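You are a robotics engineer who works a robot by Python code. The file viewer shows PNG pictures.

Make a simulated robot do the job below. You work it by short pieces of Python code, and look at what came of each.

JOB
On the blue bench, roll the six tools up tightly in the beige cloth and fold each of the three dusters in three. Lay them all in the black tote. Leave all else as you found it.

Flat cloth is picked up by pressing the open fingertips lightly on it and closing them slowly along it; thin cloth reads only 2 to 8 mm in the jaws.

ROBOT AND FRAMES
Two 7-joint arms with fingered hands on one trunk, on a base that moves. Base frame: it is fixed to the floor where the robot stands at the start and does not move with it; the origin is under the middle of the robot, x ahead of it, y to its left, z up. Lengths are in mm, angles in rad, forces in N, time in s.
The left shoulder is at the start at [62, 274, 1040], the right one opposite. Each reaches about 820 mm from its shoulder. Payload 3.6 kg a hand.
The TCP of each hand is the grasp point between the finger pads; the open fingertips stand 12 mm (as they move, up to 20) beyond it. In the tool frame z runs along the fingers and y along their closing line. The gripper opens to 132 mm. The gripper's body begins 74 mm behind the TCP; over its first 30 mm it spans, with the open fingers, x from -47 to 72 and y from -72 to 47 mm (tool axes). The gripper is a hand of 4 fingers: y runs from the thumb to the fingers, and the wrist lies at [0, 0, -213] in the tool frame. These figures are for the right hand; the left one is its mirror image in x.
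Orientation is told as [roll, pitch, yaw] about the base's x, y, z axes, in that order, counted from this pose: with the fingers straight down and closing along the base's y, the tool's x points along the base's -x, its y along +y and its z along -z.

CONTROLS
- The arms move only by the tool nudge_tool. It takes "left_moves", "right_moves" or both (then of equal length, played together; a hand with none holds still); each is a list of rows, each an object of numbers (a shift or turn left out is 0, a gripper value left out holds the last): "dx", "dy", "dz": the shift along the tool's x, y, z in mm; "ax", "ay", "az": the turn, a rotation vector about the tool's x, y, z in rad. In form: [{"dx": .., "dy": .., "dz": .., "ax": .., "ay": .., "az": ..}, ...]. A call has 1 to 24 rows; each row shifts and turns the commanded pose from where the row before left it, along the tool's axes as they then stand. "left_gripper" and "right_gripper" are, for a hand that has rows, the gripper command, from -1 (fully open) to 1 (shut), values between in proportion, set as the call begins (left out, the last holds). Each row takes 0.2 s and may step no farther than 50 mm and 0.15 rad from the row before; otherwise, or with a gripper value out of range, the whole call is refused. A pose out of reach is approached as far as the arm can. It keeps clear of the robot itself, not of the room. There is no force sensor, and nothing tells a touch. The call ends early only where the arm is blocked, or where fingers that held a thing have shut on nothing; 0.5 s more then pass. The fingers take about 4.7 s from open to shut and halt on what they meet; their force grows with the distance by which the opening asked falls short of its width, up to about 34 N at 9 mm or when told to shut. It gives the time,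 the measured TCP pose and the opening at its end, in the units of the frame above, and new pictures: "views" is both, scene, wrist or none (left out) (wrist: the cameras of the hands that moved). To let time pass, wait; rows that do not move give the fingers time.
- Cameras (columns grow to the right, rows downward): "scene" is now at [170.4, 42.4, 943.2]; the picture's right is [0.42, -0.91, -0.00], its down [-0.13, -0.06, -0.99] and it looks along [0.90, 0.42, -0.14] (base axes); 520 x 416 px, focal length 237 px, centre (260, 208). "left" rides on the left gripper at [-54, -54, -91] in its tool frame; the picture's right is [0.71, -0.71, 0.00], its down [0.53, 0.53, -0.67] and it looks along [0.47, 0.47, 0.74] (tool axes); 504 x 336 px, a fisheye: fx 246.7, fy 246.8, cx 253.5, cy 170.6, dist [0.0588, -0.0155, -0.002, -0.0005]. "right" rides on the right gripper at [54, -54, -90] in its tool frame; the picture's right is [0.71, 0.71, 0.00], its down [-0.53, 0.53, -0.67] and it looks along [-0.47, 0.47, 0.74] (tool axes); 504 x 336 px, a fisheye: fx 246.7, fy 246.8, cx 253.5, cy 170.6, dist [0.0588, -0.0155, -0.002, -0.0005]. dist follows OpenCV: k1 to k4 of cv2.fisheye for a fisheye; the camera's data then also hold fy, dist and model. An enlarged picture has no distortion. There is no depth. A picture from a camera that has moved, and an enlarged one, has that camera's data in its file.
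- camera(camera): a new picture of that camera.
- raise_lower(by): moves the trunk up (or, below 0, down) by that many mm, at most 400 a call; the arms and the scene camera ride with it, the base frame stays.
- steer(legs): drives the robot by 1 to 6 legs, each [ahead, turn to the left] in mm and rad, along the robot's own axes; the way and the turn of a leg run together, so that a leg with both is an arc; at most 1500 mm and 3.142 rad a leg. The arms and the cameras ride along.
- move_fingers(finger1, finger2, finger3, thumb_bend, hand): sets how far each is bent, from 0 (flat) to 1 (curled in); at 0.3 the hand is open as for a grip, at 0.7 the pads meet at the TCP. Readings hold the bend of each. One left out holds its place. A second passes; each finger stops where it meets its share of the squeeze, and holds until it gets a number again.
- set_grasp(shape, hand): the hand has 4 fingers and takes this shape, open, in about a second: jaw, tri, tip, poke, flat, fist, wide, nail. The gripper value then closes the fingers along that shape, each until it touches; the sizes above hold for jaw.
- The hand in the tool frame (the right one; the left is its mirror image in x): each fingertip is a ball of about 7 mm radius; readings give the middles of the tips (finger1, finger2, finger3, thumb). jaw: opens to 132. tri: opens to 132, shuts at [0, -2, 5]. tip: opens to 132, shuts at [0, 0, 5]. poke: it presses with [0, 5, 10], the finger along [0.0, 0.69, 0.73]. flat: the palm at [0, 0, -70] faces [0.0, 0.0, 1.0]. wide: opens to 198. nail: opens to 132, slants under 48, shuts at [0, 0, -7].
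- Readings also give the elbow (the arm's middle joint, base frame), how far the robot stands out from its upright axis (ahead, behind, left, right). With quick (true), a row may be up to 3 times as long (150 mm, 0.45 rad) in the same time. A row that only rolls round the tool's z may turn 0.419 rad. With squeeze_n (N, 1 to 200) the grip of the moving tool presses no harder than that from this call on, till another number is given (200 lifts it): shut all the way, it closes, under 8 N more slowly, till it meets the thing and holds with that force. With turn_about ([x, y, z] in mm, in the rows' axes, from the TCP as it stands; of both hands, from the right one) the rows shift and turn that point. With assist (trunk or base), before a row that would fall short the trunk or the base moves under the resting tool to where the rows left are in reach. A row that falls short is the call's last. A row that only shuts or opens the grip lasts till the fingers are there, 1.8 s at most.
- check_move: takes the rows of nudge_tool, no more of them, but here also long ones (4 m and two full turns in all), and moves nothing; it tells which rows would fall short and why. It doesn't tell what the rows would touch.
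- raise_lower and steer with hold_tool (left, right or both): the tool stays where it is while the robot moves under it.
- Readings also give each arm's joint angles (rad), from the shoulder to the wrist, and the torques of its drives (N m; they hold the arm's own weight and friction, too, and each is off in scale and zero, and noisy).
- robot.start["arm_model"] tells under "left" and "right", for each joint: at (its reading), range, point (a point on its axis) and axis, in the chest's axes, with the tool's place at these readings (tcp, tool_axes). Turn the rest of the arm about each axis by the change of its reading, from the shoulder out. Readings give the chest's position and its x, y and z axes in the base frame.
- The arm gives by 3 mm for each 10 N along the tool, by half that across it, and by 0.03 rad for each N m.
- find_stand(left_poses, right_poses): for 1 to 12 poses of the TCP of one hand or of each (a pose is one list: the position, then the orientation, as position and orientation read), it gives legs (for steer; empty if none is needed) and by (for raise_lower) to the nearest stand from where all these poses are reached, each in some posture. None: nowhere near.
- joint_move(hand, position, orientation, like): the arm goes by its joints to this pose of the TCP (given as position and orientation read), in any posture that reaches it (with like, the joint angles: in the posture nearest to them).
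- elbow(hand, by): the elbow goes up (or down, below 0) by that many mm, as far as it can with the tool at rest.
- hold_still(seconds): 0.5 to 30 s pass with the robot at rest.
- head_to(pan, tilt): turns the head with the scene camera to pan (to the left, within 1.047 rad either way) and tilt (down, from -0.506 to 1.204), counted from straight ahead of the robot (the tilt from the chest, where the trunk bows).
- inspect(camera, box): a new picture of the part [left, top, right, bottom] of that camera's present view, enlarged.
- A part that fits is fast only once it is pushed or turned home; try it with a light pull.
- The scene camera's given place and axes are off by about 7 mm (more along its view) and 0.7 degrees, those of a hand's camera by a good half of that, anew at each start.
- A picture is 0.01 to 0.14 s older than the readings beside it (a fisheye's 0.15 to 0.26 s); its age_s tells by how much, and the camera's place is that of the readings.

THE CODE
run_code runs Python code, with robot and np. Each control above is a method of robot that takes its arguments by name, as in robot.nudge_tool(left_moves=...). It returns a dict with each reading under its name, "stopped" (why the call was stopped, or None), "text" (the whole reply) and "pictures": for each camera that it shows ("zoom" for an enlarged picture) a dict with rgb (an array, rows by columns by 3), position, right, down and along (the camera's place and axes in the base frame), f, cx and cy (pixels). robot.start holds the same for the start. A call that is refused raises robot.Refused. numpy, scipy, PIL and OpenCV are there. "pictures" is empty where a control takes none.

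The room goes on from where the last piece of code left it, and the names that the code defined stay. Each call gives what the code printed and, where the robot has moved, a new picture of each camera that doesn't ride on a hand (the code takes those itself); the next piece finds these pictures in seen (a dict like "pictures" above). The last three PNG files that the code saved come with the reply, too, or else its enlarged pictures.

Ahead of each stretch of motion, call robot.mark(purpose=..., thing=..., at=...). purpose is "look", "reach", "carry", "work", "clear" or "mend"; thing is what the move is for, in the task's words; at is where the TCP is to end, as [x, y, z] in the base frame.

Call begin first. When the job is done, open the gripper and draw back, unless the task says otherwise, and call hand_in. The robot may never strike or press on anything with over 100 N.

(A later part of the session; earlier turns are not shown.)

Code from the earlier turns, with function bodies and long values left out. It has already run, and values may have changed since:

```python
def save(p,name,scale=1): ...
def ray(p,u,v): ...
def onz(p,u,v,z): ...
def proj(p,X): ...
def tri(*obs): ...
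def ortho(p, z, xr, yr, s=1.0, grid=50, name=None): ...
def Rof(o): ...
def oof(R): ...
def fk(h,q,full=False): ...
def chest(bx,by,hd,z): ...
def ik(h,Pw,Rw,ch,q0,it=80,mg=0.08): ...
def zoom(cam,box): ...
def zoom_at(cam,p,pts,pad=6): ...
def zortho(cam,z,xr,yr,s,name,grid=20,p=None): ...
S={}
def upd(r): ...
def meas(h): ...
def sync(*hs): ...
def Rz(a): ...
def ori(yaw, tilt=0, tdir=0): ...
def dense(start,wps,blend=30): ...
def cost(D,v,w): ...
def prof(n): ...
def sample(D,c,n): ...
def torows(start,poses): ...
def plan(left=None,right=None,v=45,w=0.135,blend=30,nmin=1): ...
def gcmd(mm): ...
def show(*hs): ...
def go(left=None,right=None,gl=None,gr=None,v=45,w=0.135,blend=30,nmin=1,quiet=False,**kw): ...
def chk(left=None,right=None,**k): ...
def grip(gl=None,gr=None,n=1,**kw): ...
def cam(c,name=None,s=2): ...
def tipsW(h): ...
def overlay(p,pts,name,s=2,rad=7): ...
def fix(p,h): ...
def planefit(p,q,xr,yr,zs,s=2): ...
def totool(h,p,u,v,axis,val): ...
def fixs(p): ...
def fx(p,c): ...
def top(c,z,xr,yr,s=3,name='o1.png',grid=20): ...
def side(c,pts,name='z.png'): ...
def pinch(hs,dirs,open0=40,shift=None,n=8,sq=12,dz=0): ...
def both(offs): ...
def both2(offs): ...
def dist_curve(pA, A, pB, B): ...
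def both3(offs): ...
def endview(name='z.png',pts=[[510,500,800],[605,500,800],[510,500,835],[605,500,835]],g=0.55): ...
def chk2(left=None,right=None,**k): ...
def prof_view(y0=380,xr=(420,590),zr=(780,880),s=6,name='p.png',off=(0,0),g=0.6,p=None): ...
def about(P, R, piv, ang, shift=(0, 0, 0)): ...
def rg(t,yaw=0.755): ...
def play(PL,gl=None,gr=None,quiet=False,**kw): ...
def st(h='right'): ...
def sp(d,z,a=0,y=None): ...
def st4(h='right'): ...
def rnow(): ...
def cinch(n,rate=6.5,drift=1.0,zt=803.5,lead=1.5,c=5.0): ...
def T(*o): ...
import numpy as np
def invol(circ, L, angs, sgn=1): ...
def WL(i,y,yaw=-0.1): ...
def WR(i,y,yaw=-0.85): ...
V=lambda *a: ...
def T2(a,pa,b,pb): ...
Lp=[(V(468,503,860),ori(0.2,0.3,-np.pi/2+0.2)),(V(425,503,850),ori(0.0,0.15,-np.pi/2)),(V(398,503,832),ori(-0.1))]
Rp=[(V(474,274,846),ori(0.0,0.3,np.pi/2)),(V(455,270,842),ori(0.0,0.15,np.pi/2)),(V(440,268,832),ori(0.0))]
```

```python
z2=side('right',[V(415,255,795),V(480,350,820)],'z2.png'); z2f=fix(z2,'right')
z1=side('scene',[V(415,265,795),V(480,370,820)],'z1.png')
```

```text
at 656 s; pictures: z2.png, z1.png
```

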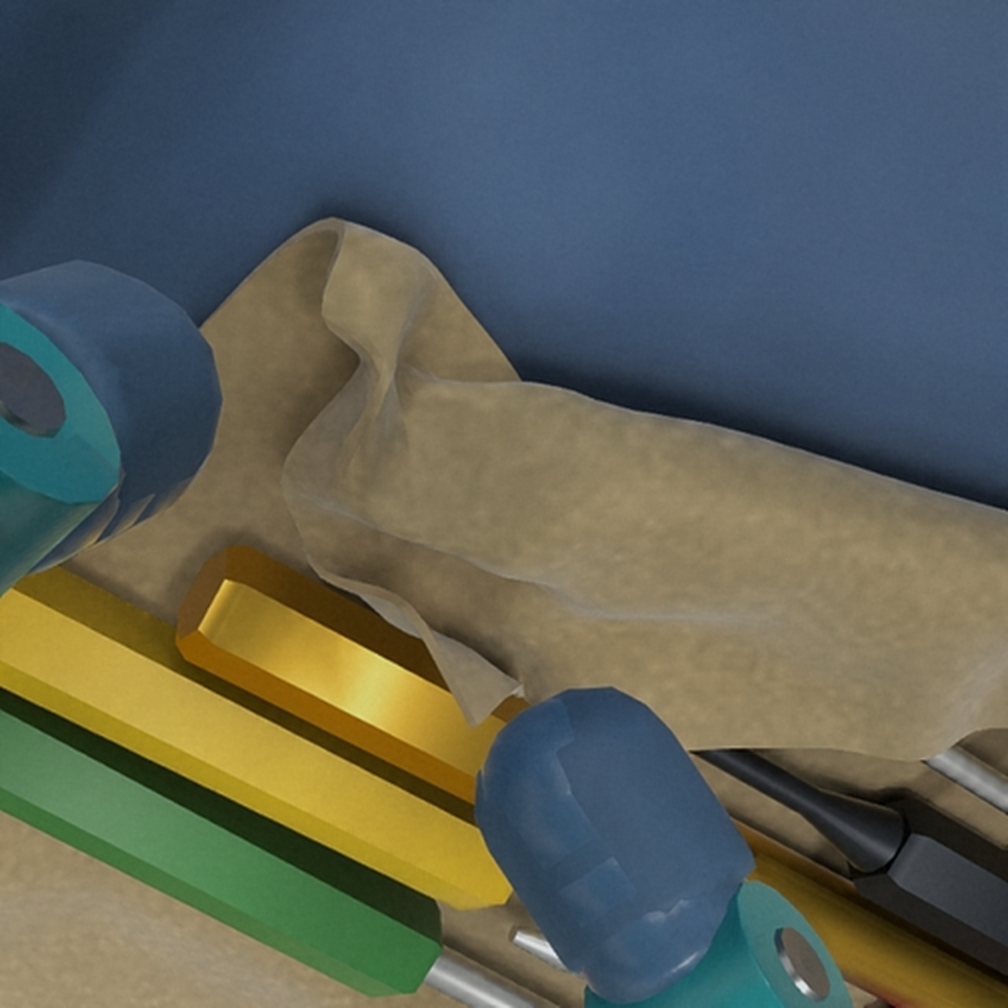

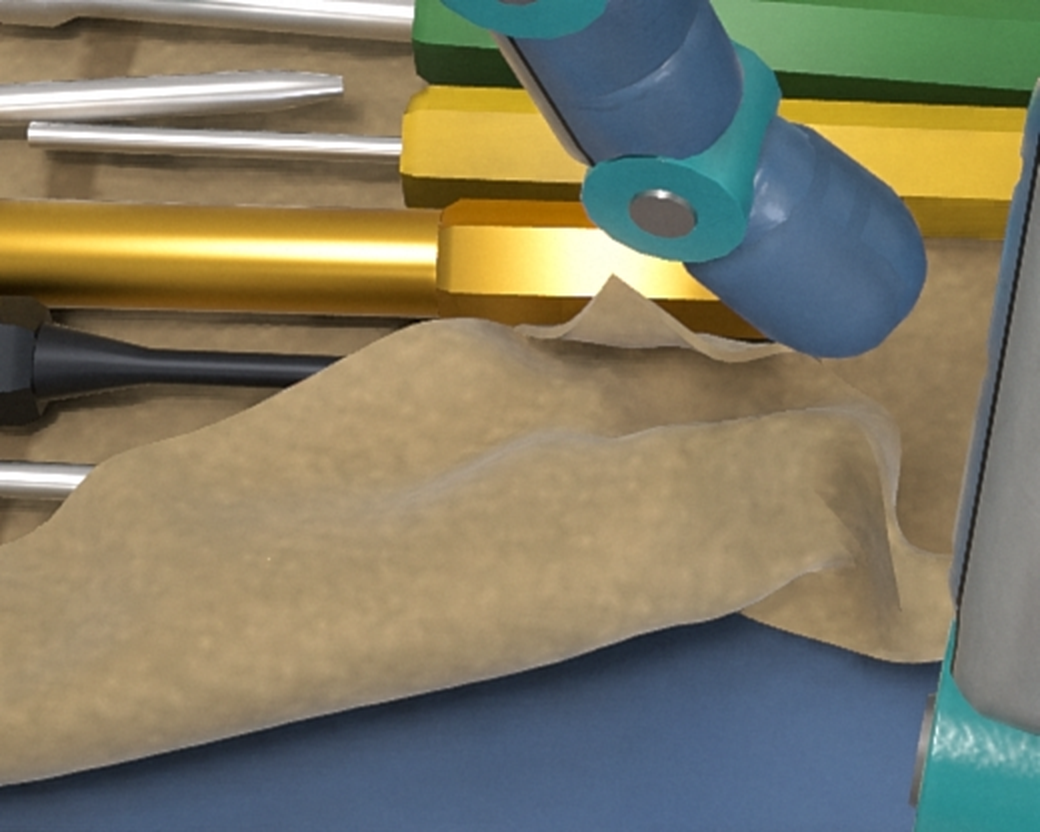

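```python
print('corner',T2(z1,(613,275),z2f,(477,722)))
print('edge2',T2(z1,(520,330),z2f,(522,692)))
print('side bulge',T2(z1,(885,420),z2f,(285,480)))
print('fold',T2(z1,(742,612),z2f,(520,380)))
print('hem edge',T2(z1,(100,465),z2f,(925,760)))
print('gold neck',T2(z1,(432,962),z2f,(432,962)) if False else '')
print('green neck',T2(z1,(413,12),z2f,(432,975)))
```

```text
corner (array([460. , 305.4, 818.3]), [1.2, 1.2])
edge2 (array([464.8, 317.3, 800. ]), [1.4, 1.4])
side bulge (array([451.5, 274.3, 803.5]), [2.4, 2.4])
fold (array([430. , 291.1, 797. ]), [2.3, 2.3])
hem edge (array([442.7, 363.6, 805. ]), [1.3, 1.3])
gold neck 
green neck (array([506. , 332.2, 809.9]), [1.2, 1.2])
at 656 s; pictures: none, as the robot has not moved
```

```python
robot.mark(purpose='mend',thing='beige cloth',at=[456,303,815])
go(right=[(V(452,300,850),ori(-0.05)),(V(456,303,832),ori(-0.05)),(V(456,303,815.5),ori(-0.05))],gr=24,v=25,blend=10)
grip(gr=0,n=6,squeeze_n=12)
go(right=[V(450,298,832),V(432,290,848)],v=12)
show(); print(S['right_bend'])
p=cam('scene','sc.png'); pr=cam('right','r.png')
```

```text
right [455.2 302.4 814.9] err [-0.8 -0.6 -0.6] ori [-0.003, -0.002, -0.056] w 24.6 q [ 1.11  0.37 -1.47  1.78  1.09 -1.43  0.3 ]
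right [455.1 302.3 815.1] err [-0.9 -0.7 -0.4] ori [-0.003, -0.002, -0.056] w 0.0 q [ 1.11  0.37 -1.47  1.78  1.09 -1.43  0.3 ]
right [431.8 289.2 847.5] err [-0.2 -0.8 -0.5] ori [-0.003, 0.0, -0.057] w 0.0 q [ 1.14  0.42 -1.45  1.94  1.13 -1.49  0.4 ]
left [392.6 504.6 822.3] err [ 0.6 -0.4  0.3] ori [-0.003, -0.002, -0.095] w 0.0 q [ 1.03  0.86 -1.53  2.19 -2.12  1.32 -0.22]
right [431.8 289.2 847.5] err [-0.2 -0.8 -0.5] ori [-0.003, 0.0, -0.057] w 0.0 q [ 1.14  0.42 -1.45  1.94  1.13 -1.49  0.4 ]
[0.12, 0.7, 0.09, 0.7]
at 662 s; pictures: scene, sc.png, r.png
```

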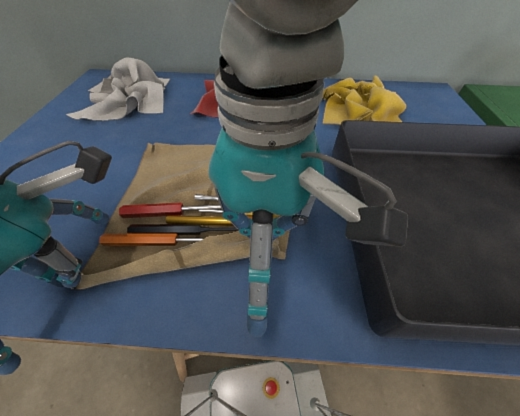

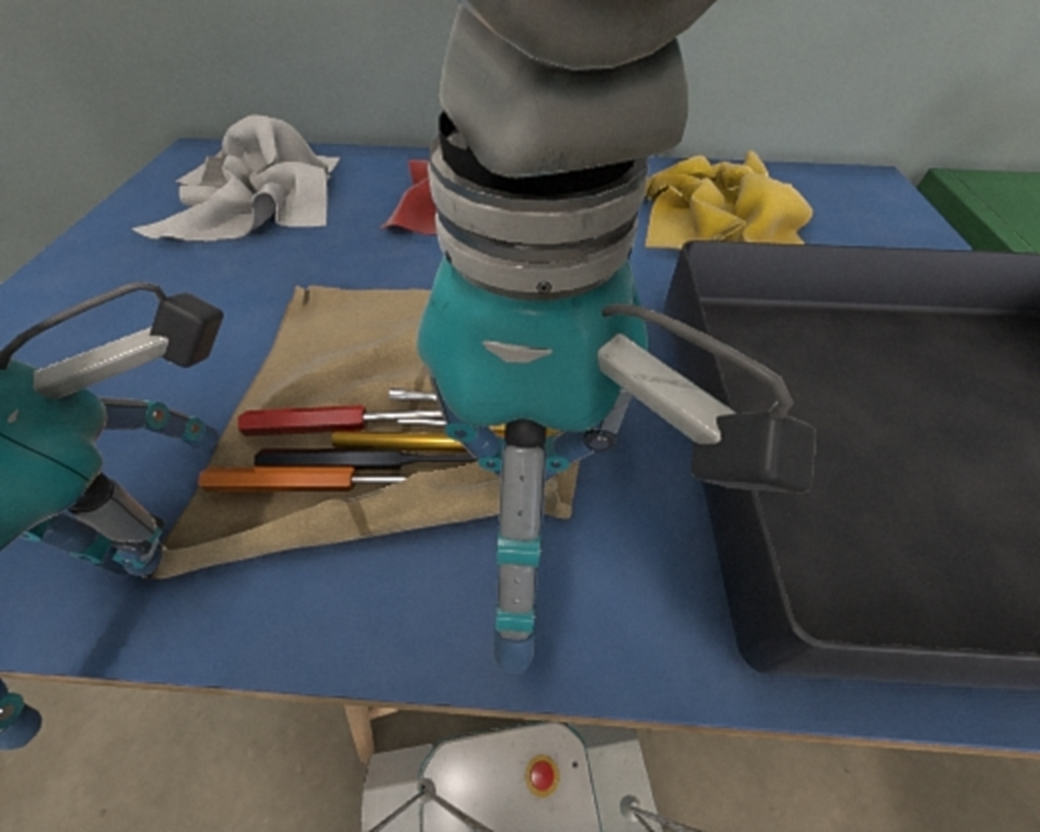

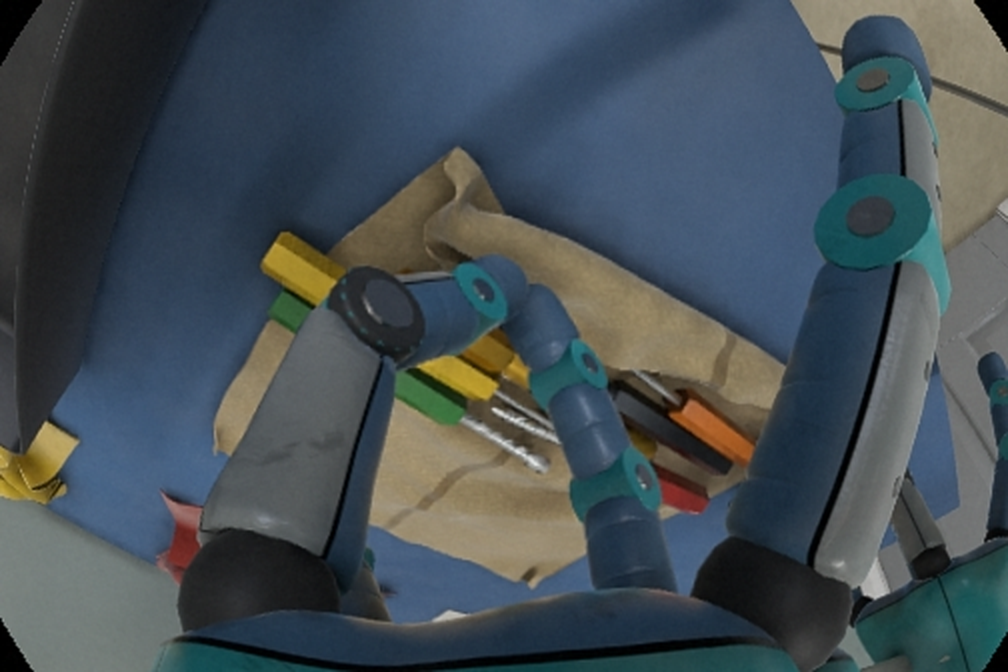

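```python
robot.mark(purpose='mend',thing='beige cloth',at=[385,290,811])
go(right=[V(452,308,835),V(455,310,811.5)],v=20,blend=8)
go(right=[V(420,302,811)],v=9)
show()
p=cam('scene','sc.png'); pr=cam('right','r.png')
```

```text
right [454.3 310.2 812.2] err [-0.7  0.2  0.7] ori [-0.002, -0.002, -0.054] w 0.0 q [ 1.12  0.35 -1.48  1.75  1.1  -1.42  0.3 ]
right [420.7 303.4 814. ] err [0.7 1.4 3. ] ori [0.004, -0.005, -0.058] w 0.0 q [ 1.09  0.35 -1.5   1.87  1.05 -1.45  0.4 ]
left [392.5 504.6 822.3] err [ 0.5 -0.4  0.3] ori [-0.003, -0.002, -0.095] w 0.0 q [ 1.03  0.86 -1.53  2.19 -2.12  1.32 -0.22]
right [420.7 303.4 814. ] err [0.7 1.4 3. ] ori [0.004, -0.005, -0.058] w 0.0 q [ 1.09  0.35 -1.5   1.87  1.05 -1.45  0.4 ]
at 665 s; pictures: scene, sc.png, r.png
```

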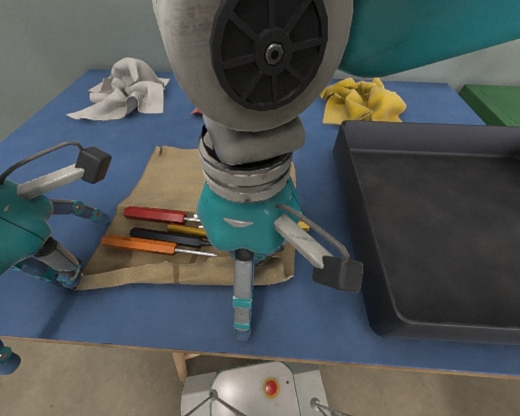

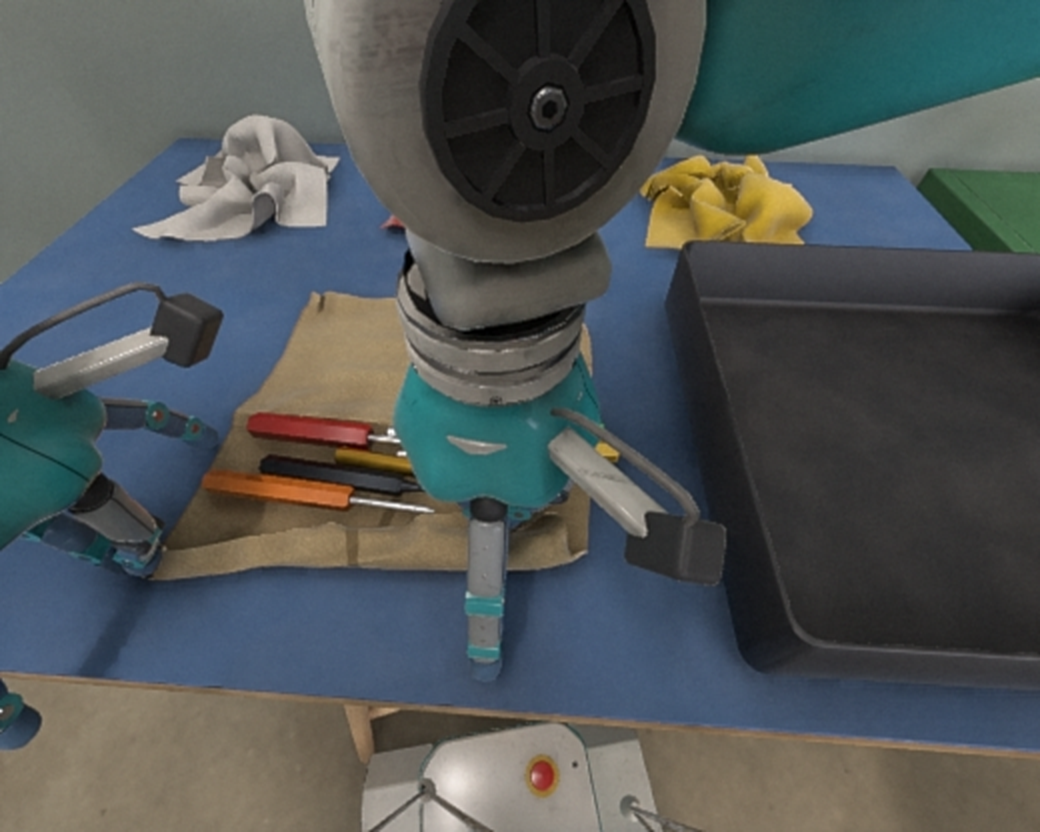

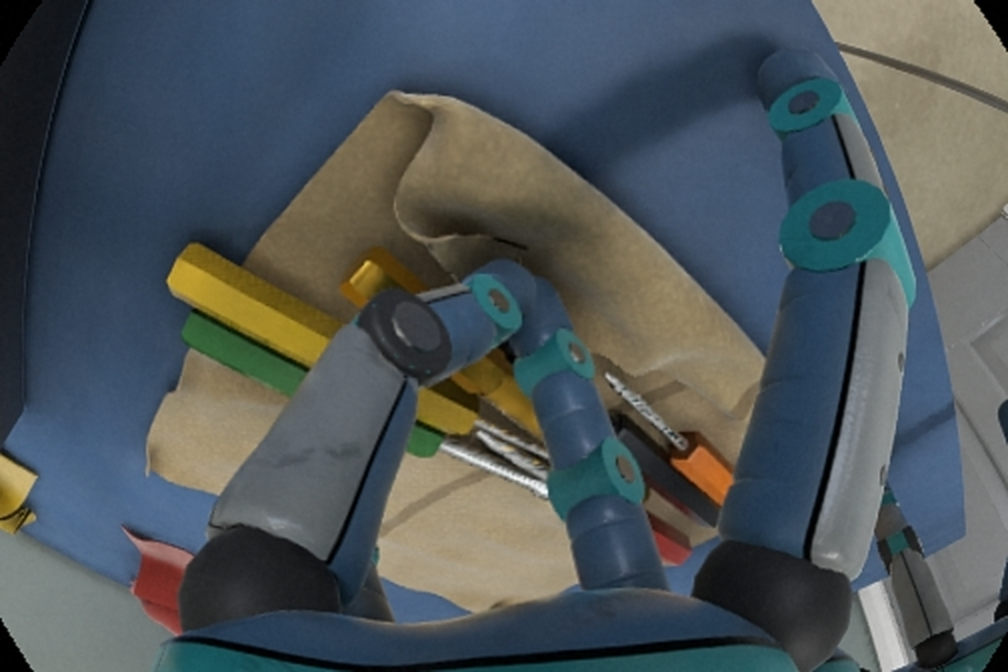

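```python
go(right=[V(420,300,830),(V(405,275,865),ori(-0.2))],gr=24,v=25)
show()
z2=side('right',[V(390,250,795),V(460,360,820)],'z2.png'); z2f=fix(z2,'right')
p=cam('scene','sc.png')
top('right',800,(370,540),(210,400),5,'top.png',20)
```

```text
right [403.7 274.2 864.8] err [-1.3 -0.8 -0.2] ori [0.001, 0.001, -0.202] w 23.6 q [ 1.11  0.44 -1.42  2.09  1.11 -1.57  0.63]
left [392.5 504.6 822.4] err [ 0.5 -0.4  0.4] ori [-0.003, -0.002, -0.095] w 0.0 q [ 1.03  0.86 -1.53  2.19 -2.12  1.32 -0.22]
right [403.7 274.2 864.8] err [-1.3 -0.8 -0.2] ori [0.001, 0.001, -0.202] w 23.6 q [ 1.11  0.44 -1.42  2.09  1.11 -1.57  0.63]
at 666 s; pictures: scene, z2.png, sc.png, top.png
```

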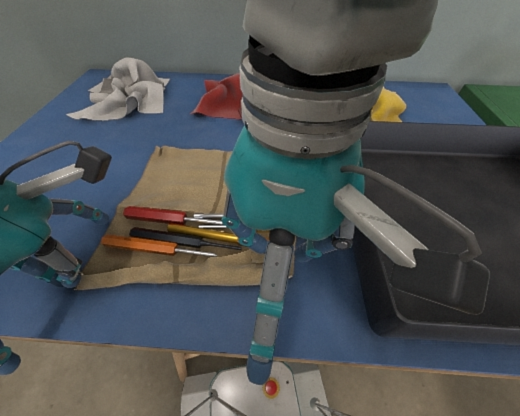

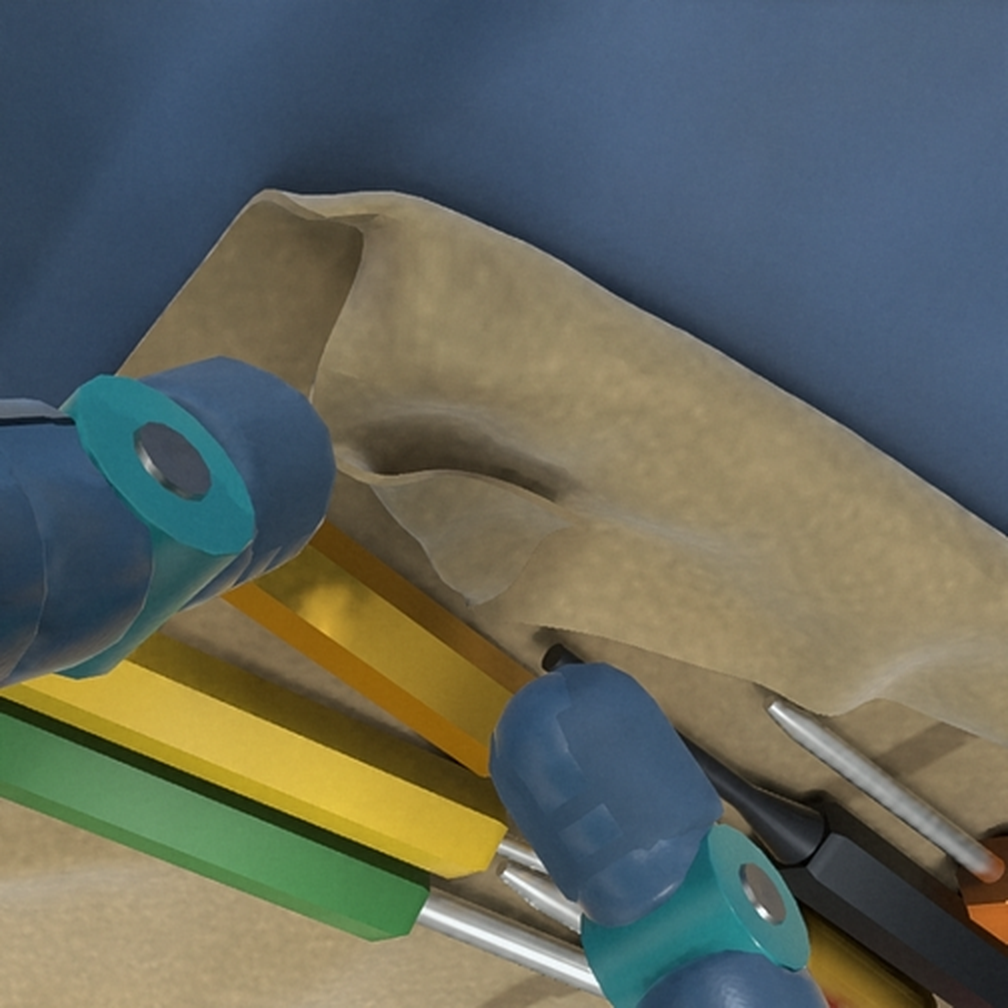

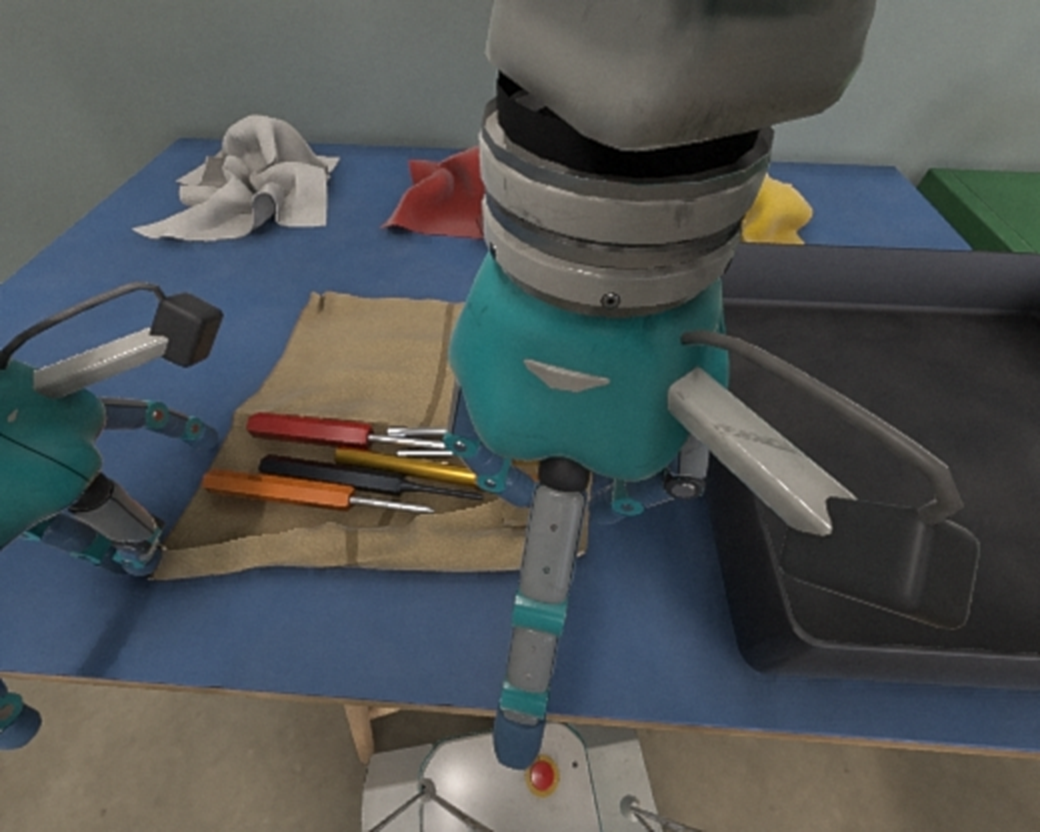

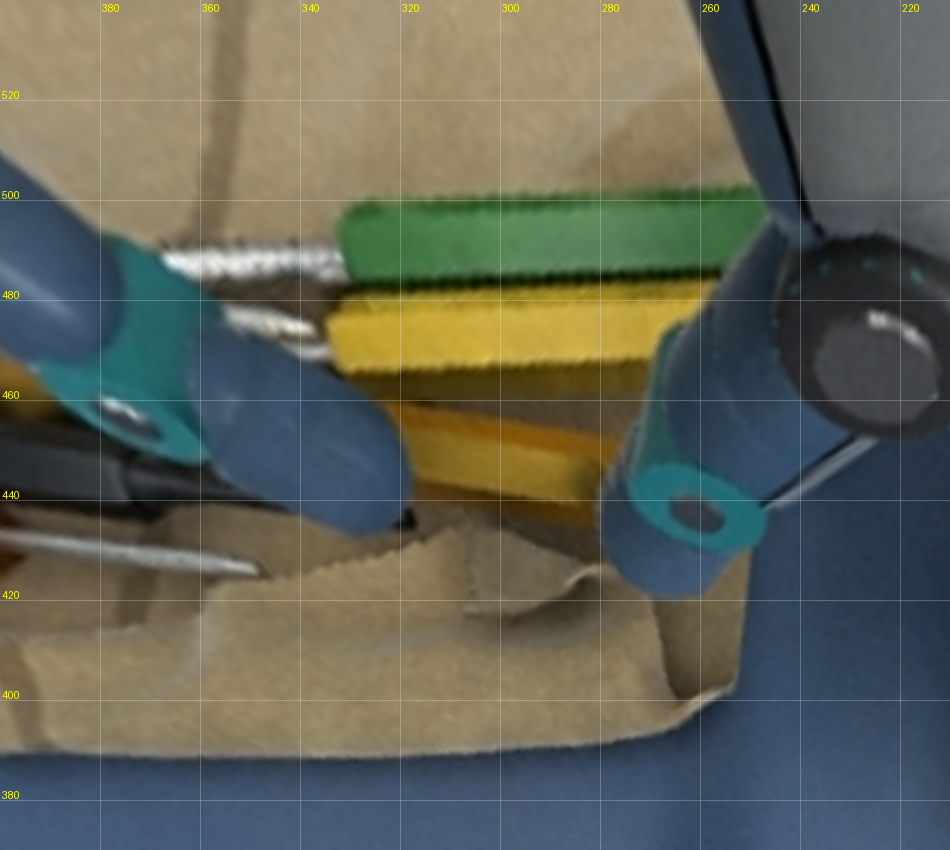

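```python
RRb=ori(0.0,0.35,np.pi/2)
robot.mark(purpose='mend',thing='beige cloth',at=[410,280,819])
go(right=[(V(409,266,845),ori(-0.05,0.25,np.pi/2-0.05)),(V(409,266,829),RRb)],gr=28,v=20,blend=8)
show(); print(tipsW('right'))
pr=cam('right','r.png')
z3=side('right',[V(385,250,795),V(440,320,820)],'z3.png'); z3f=fix(z3,'right')
z1=side('scene',[V(385,240,795),V(440,330,820)],'z1.png')
```

```text
right [407.4 265.2 828.6] err [-1.6 -0.8 -0.4] ori [0.348, 0.0, -0.002] w 27.2 q [ 0.93  0.68 -1.47  2.2   0.82 -1.16  0.34]
left [392.5 504.7 822.4] err [ 0.5 -0.3  0.4] ori [-0.003, -0.002, -0.095] w 0.0 q [ 1.03  0.86 -1.53  2.19 -2.12  1.32 -0.22]
right [407.4 265.2 828.6] err [-1.6 -0.8 -0.4] ori [0.348, 0.0, -0.002] w 27.2 q [ 0.93  0.68 -1.47  2.2   0.82 -1.16  0.34]
[[310.894 262.478 837.223]
 [407.041 285.527 830.336]
 [503.692 260.879 837.634]
 [407.164 247.258 816.772]]
at 668 s; pictures: scene, r.png, z3.png, z1.png
```

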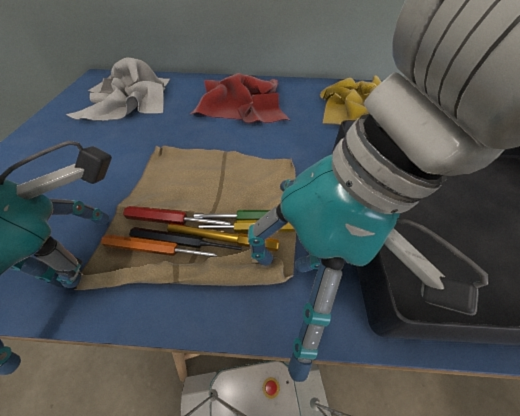

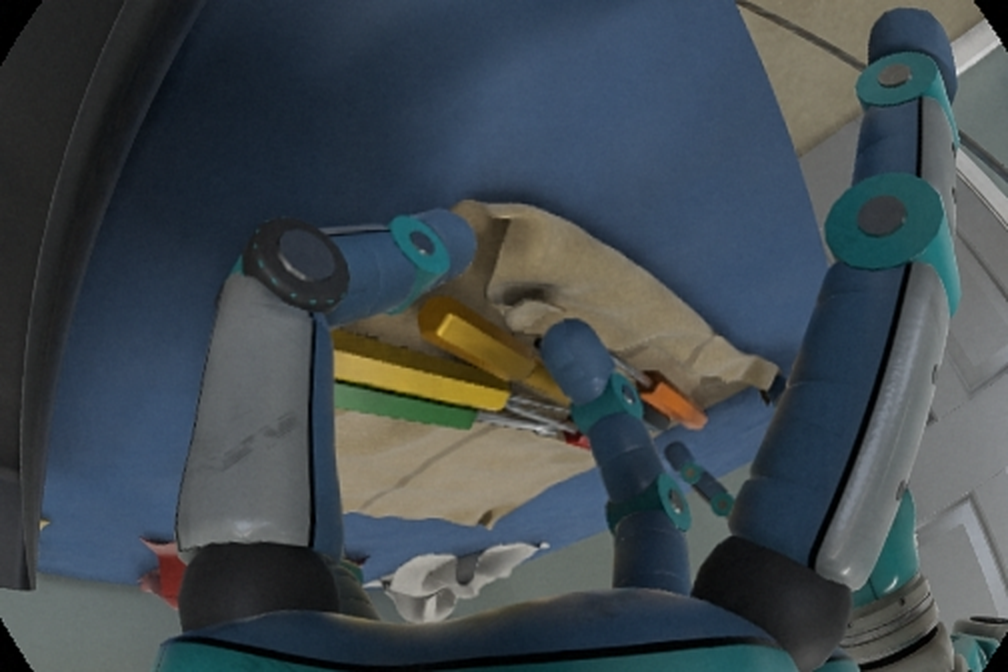

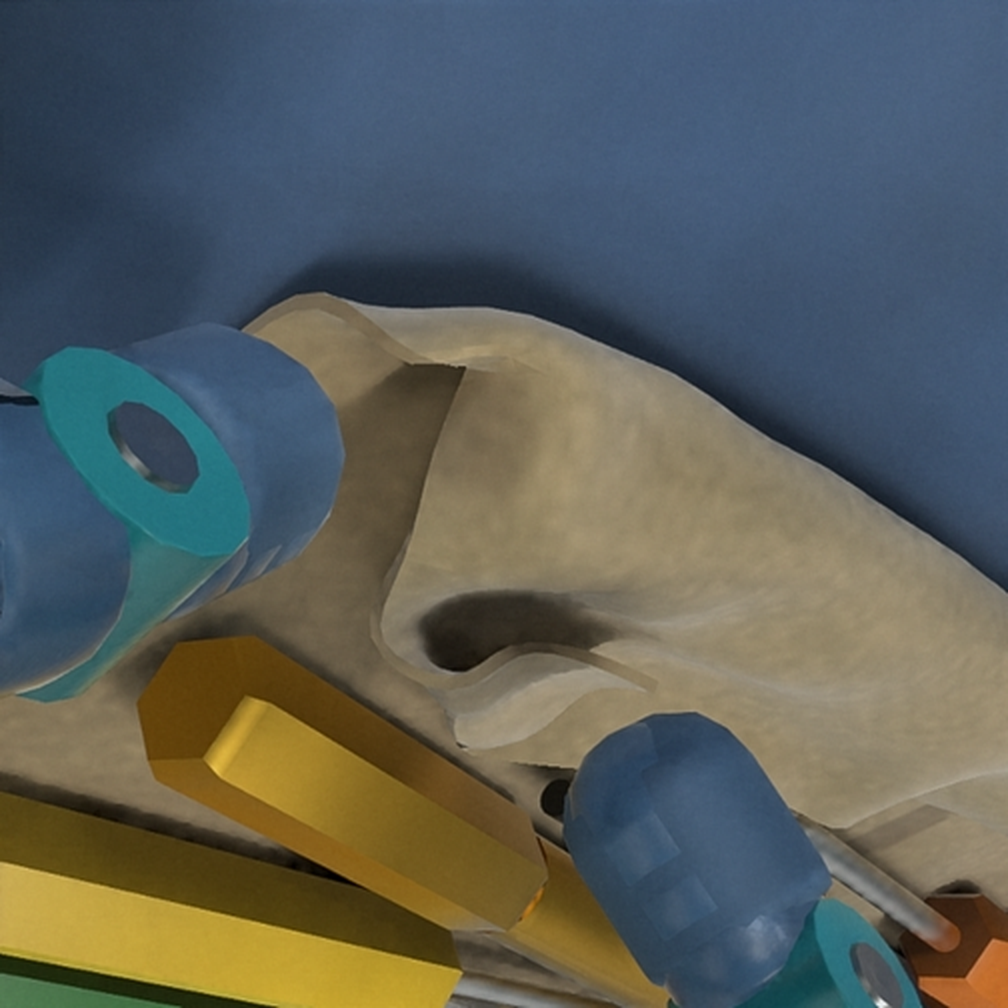

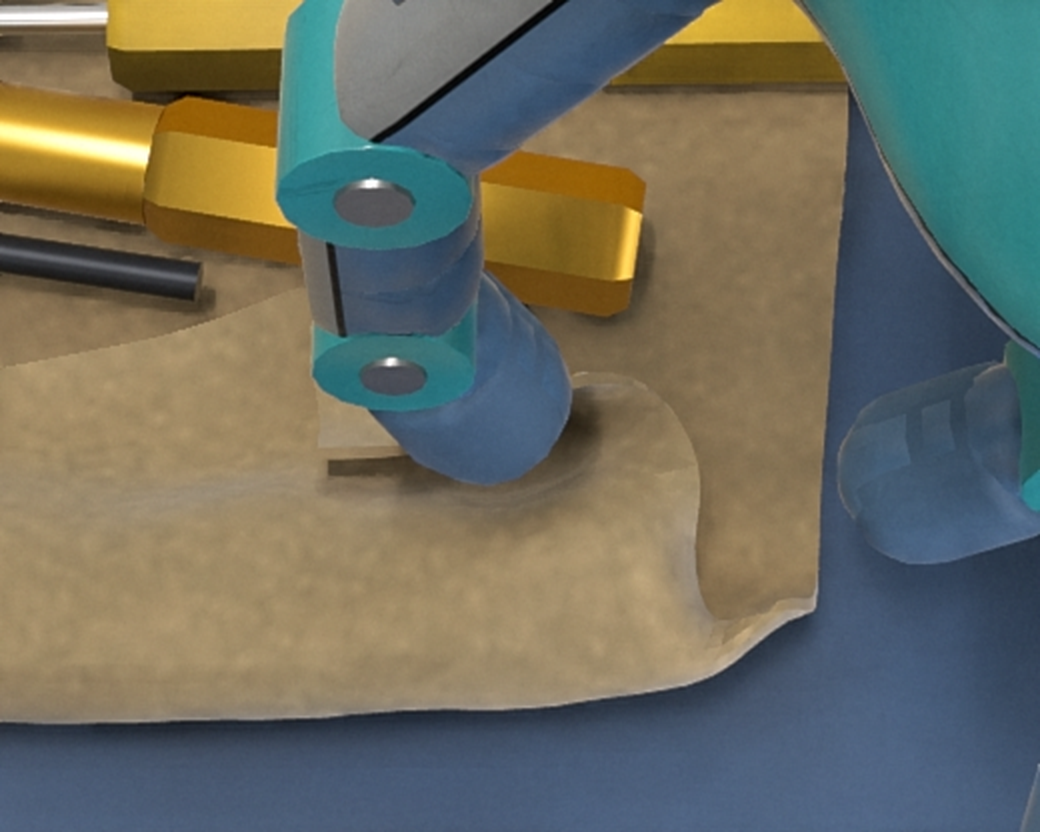

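```python
print('bulge',T2(z1,(685,430),z3f,(375,630)))
print('mid',T2(z1,(697,560),z3f,(432,460)))
print('top',T2(z1,(710,622),z3f,(465,370)))
print('corner',T2(z1,(318,450),z3f,(652,686)))
print('base',T2(z1,(815,600),z3f,(300,295)))
print('gold end',T2(z1,(640,213),z3f,(207,760)))
```

```text
bulge (array([411.1, 267.2, 815.2]), [3.8, 3.8])
mid (array([401.4, 266.2, 806.2]), [3.5, 3.5])
top (array([396.1, 265.2, 802.5]), [3.0, 3.0])
corner (array([410.2, 303.6, 808.3]), [2.1, 2.1])
base (array([400.7, 253.9, 797.2]), [3.1, 3.1])
gold end (array([435.3, 270.4, 811.6]), [2.2, 2.2])
at 668 s; pictures: none, as the robot has not moved
```

```python
go(right=[V(416,268,819),V(416,283,819)],v=8,blend=4)
pr=cam('right','r0.png')
grip(gr=0,n=6,squeeze_n=12)
go(right=[V(410,280,836)],v=10)
show(); print(S['right_bend'])
pr=cam('right','r.png')
z1=side('scene',[V(385,240,795),V(440,330,820)],'z1.png')
```

```text
right [415.2 283.2 818.6] err [-0.8  0.2 -0.4] ori [0.346, -0.002, -0.004] w 27.2 q [ 0.94  0.62 -1.47  2.11  0.83 -1.15  0.32]
right [415.  283.  818.6] err [-1.   0.  -0.4] ori [0.348, -0.002, -0.002] w 0.0 q [ 0.94  0.62 -1.47  2.11  0.83 -1.15  0.32]
right [409.  279.7 835.5] err [-1.  -0.3 -0.5] ori [0.348, 0.0, -0.004] w 0.0 q [ 0.96  0.63 -1.47  2.17  0.84 -1.18  0.36]
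left [392.5 504.6 822.4] err [ 0.5 -0.4  0.4] ori [-0.003, -0.002, -0.095] w 0.0 q [ 1.03  0.86 -1.53  2.19 -2.12  1.32 -0.22]
right [409.  279.7 835.5] err [-1.  -0.3 -0.5] ori [0.348, 0.0, -0.004] w 0.0 q [ 0.96  0.63 -1.47  2.17  0.84 -1.18  0.36]
[0.27, 0.65, 0.27, 0.7]
at 673 s; pictures: scene, r0.png, r.png, z1.png
```

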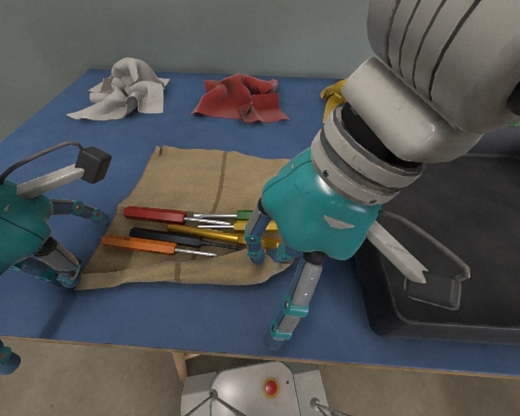

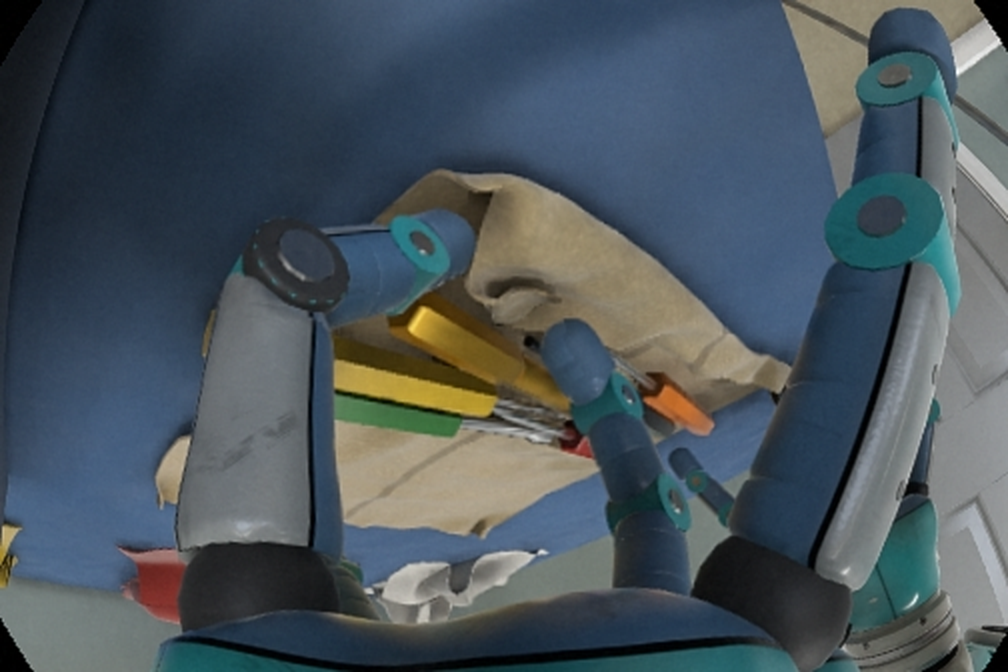

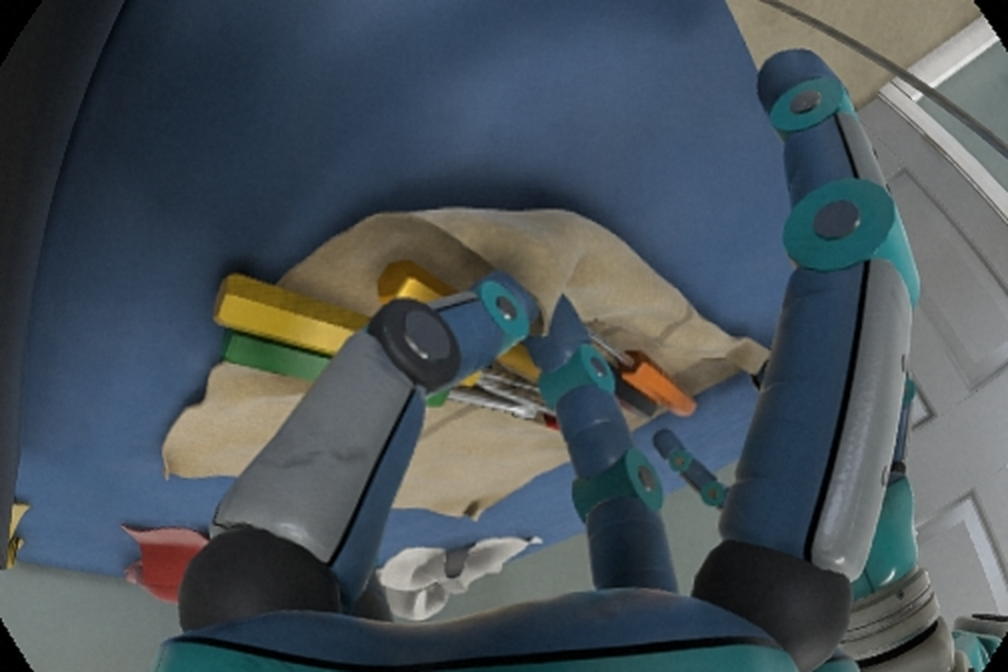

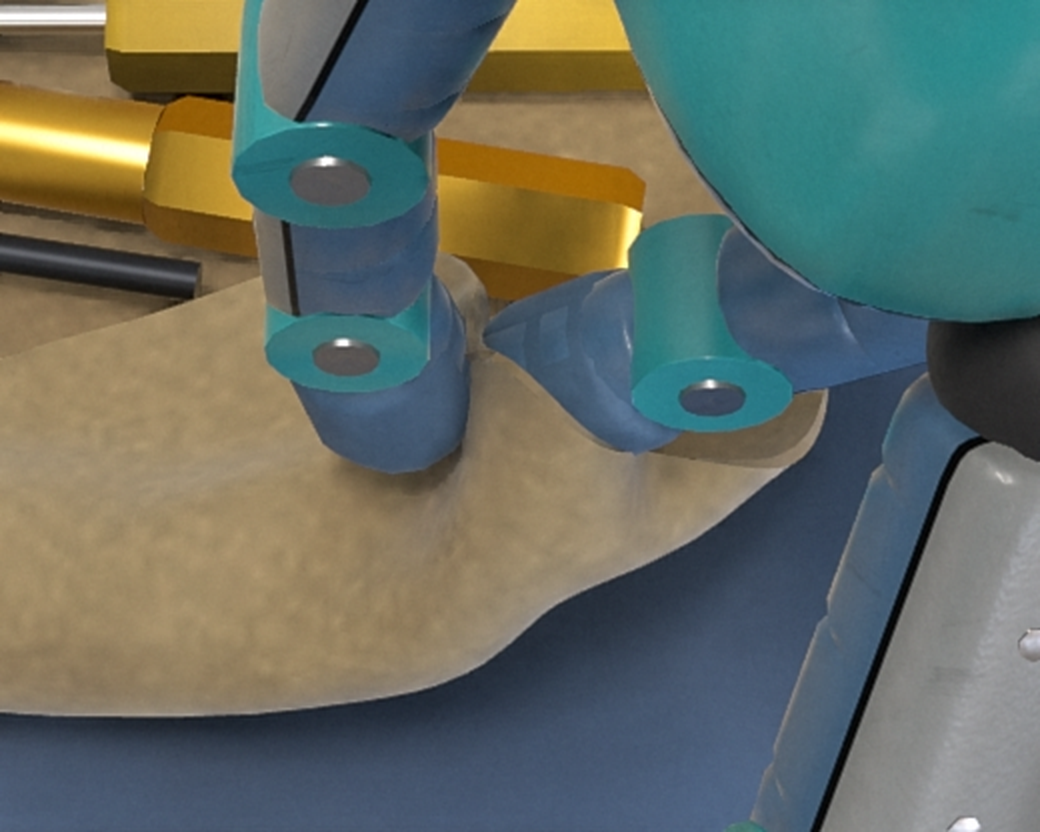

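```python
robot.mark(purpose='mend',thing='beige cloth',at=[366,270,820])
Lp=[V(388,503,835),V(376,502,832),V(366,501,823)]
Rp=[(V(395,276,845),ori(0.1,0.2,np.pi/2+0.1)),(V(376,273,836),ori(0.25,0.1,np.pi/2+0.25)),(V(365,271,821),ori(0.35))]
print(chk2(Lp,Rp))
go(left=Lp,right=Rp,v=12)
show()
p=cam('scene','sc.png'); pl=cam('left','l.png'); pr=cam('right','r.png')
```

```text
every row is in reach
left [366.4 500.4 822.9] err [ 0.4 -0.6 -0.1] ori [-0.002, -0.002, -0.095] w 0.0 q [ 1.    0.86 -1.55  2.27 -2.17  1.36 -0.14]
right [364.9 271.1 820.3] err [-0.1  0.1 -0.7] ori [-0.004, 0.0, 0.344] w 0.0 q [ 1.13  0.38 -1.62  2.09  1.01 -1.45  0.23]
left [366.4 500.4 822.9] err [ 0.4 -0.6 -0.1] ori [-0.002, -0.002, -0.095] w 0.0 q [ 1.    0.86 -1.55  2.27 -2.17  1.36 -0.14]
right [364.9 271.1 820.3] err [-0.1  0.1 -0.7] ori [-0.004, 0.0, 0.344] w 0.0 q [ 1.13  0.38 -1.62  2.09  1.01 -1.45  0.23]
at 675 s; pictures: scene, sc.png, l.png, r.png
```

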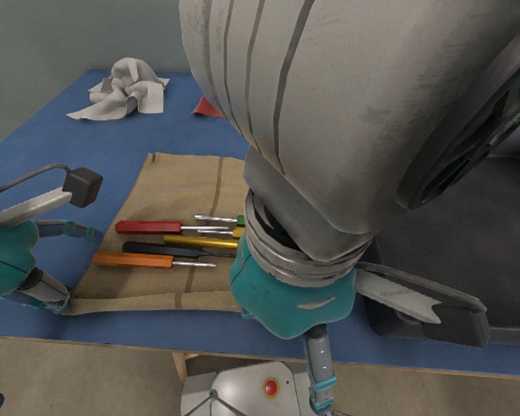

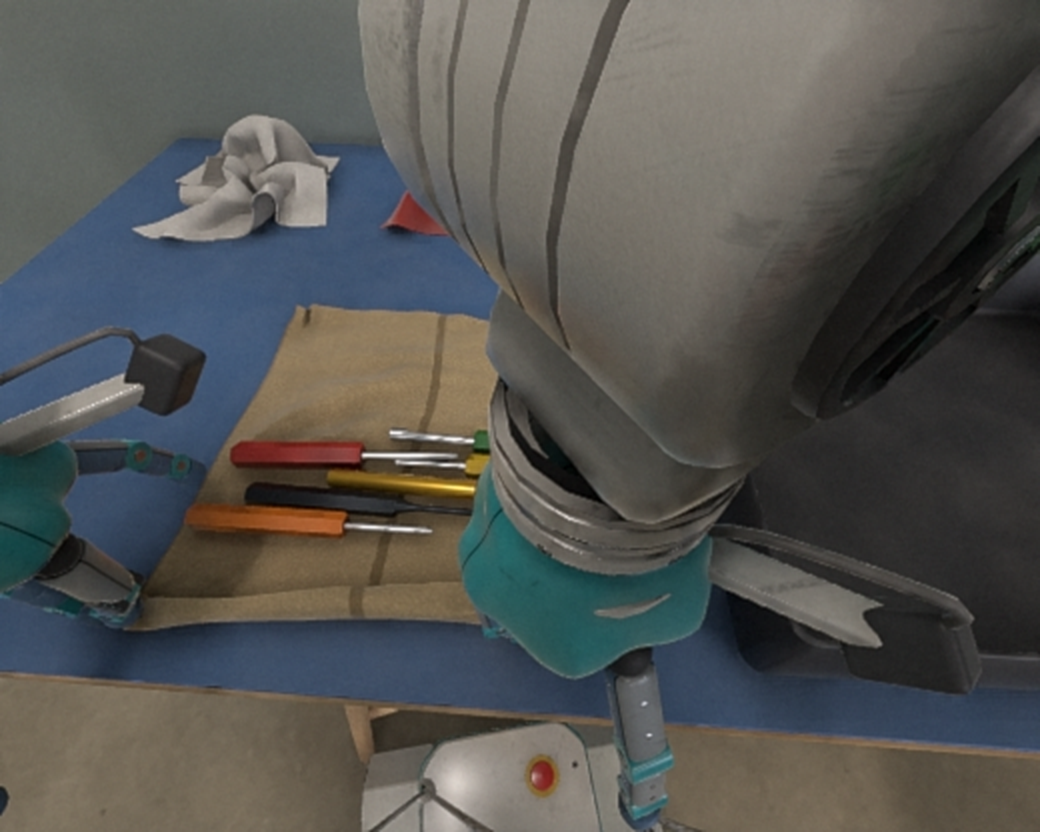

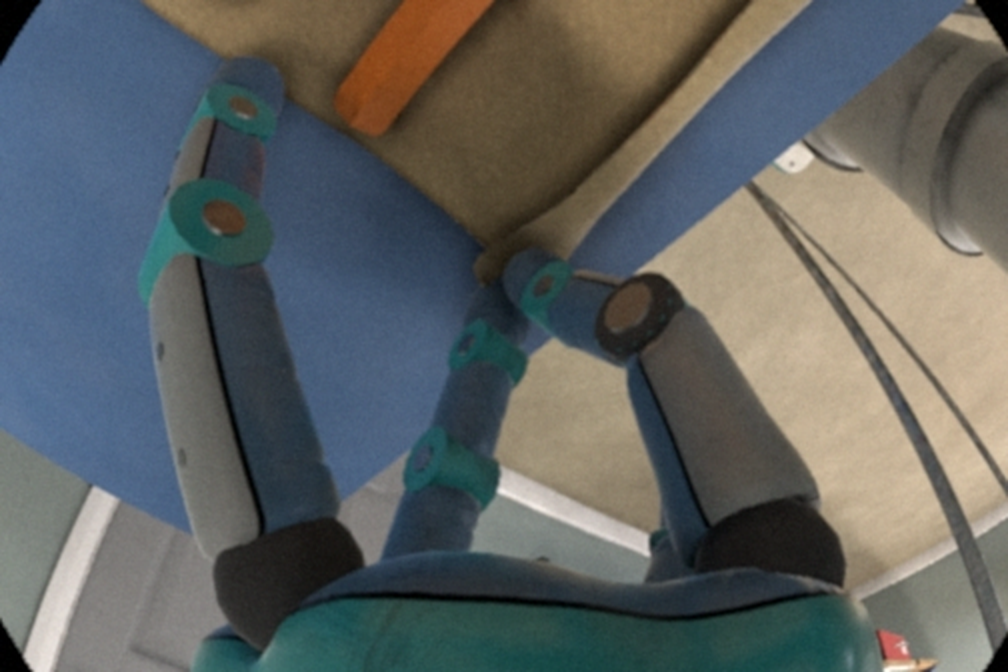

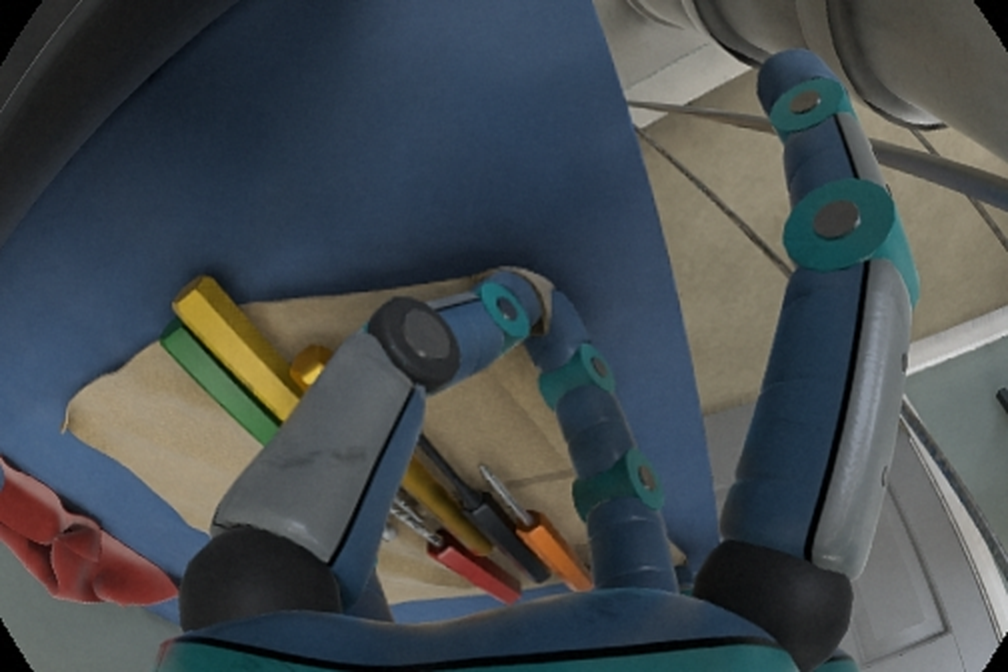

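```python
robot.mark(purpose='clear',thing='beige cloth',at=[400,240,900])
go(left=[V(363,500,819)],right=[(V(363,272,817),ori(0.9))],v=12)
grip(gl=24,gr=24,n=3)
go(left=[V(348,505,816),V(335,512,825),(V(350,560,880),ori(0.3))],right=[V(348,268,812),V(335,262,822),(V(370,245,890),ori(0.6))],v=15,blend=8)
show()
p=cam('scene','sc.png'); pl=cam('left','l.png'); pr=cam('right','r.png')
```

```text
left [363.4 499.3 819.9] err [ 0.4 -0.7  0.9] ori [-0.003, -0.004, -0.095] w 0.0 q [ 1.    0.86 -1.57  2.27 -2.18  1.35 -0.13]
right [362.3 272.7 815.9] err [-0.7  0.7 -1.1] ori [0.003, 0.0, 0.892] w 0.0 q [ 1.22  0.36 -1.71  2.08  1.04 -1.34 -0.26]
left [363.4 499.6 819.2] err [ 0.4 -0.4  0.2] ori [-0.002, -0.002, -0.095] w 23.2 q [ 1.    0.86 -1.57  2.27 -2.18  1.35 -0.13]
right [362.  272.5 815.9] err [-1.   0.5 -1.1] ori [0.003, 0.002, 0.892] w 25.2 q [ 1.22  0.36 -1.71  2.08  1.04 -1.34 -0.26]
left [350.2 559.5 880.5] err [ 0.2 -0.5  0.5] ori [0.002, 0.0, 0.3] w 23.2 q [ 1.    1.15 -1.43  2.46 -2.05  1.37  0.14]
right [369.  244.8 888.7] err [-1.  -0.2 -1.3] ori [-0.002, 0.004, 0.599] w 25.2 q [ 1.27  0.5  -1.54  2.28  1.18 -1.48  0.04]
left [350.2 559.5 880.5] err [ 0.2 -0.5  0.5] ori [0.002, 0.0, 0.3] w 23.2 q [ 1.    1.15 -1.43  2.46 -2.05  1.37  0.14]
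right [369.  244.8 888.7] err [-1.  -0.2 -1.3] ori [-0.002, 0.004, 0.599] w 25.2 q [ 1.27  0.5  -1.54  2.28  1.18 -1.48  0.04]
at 681 s; pictures: scene, sc.png, l.png, r.png
```

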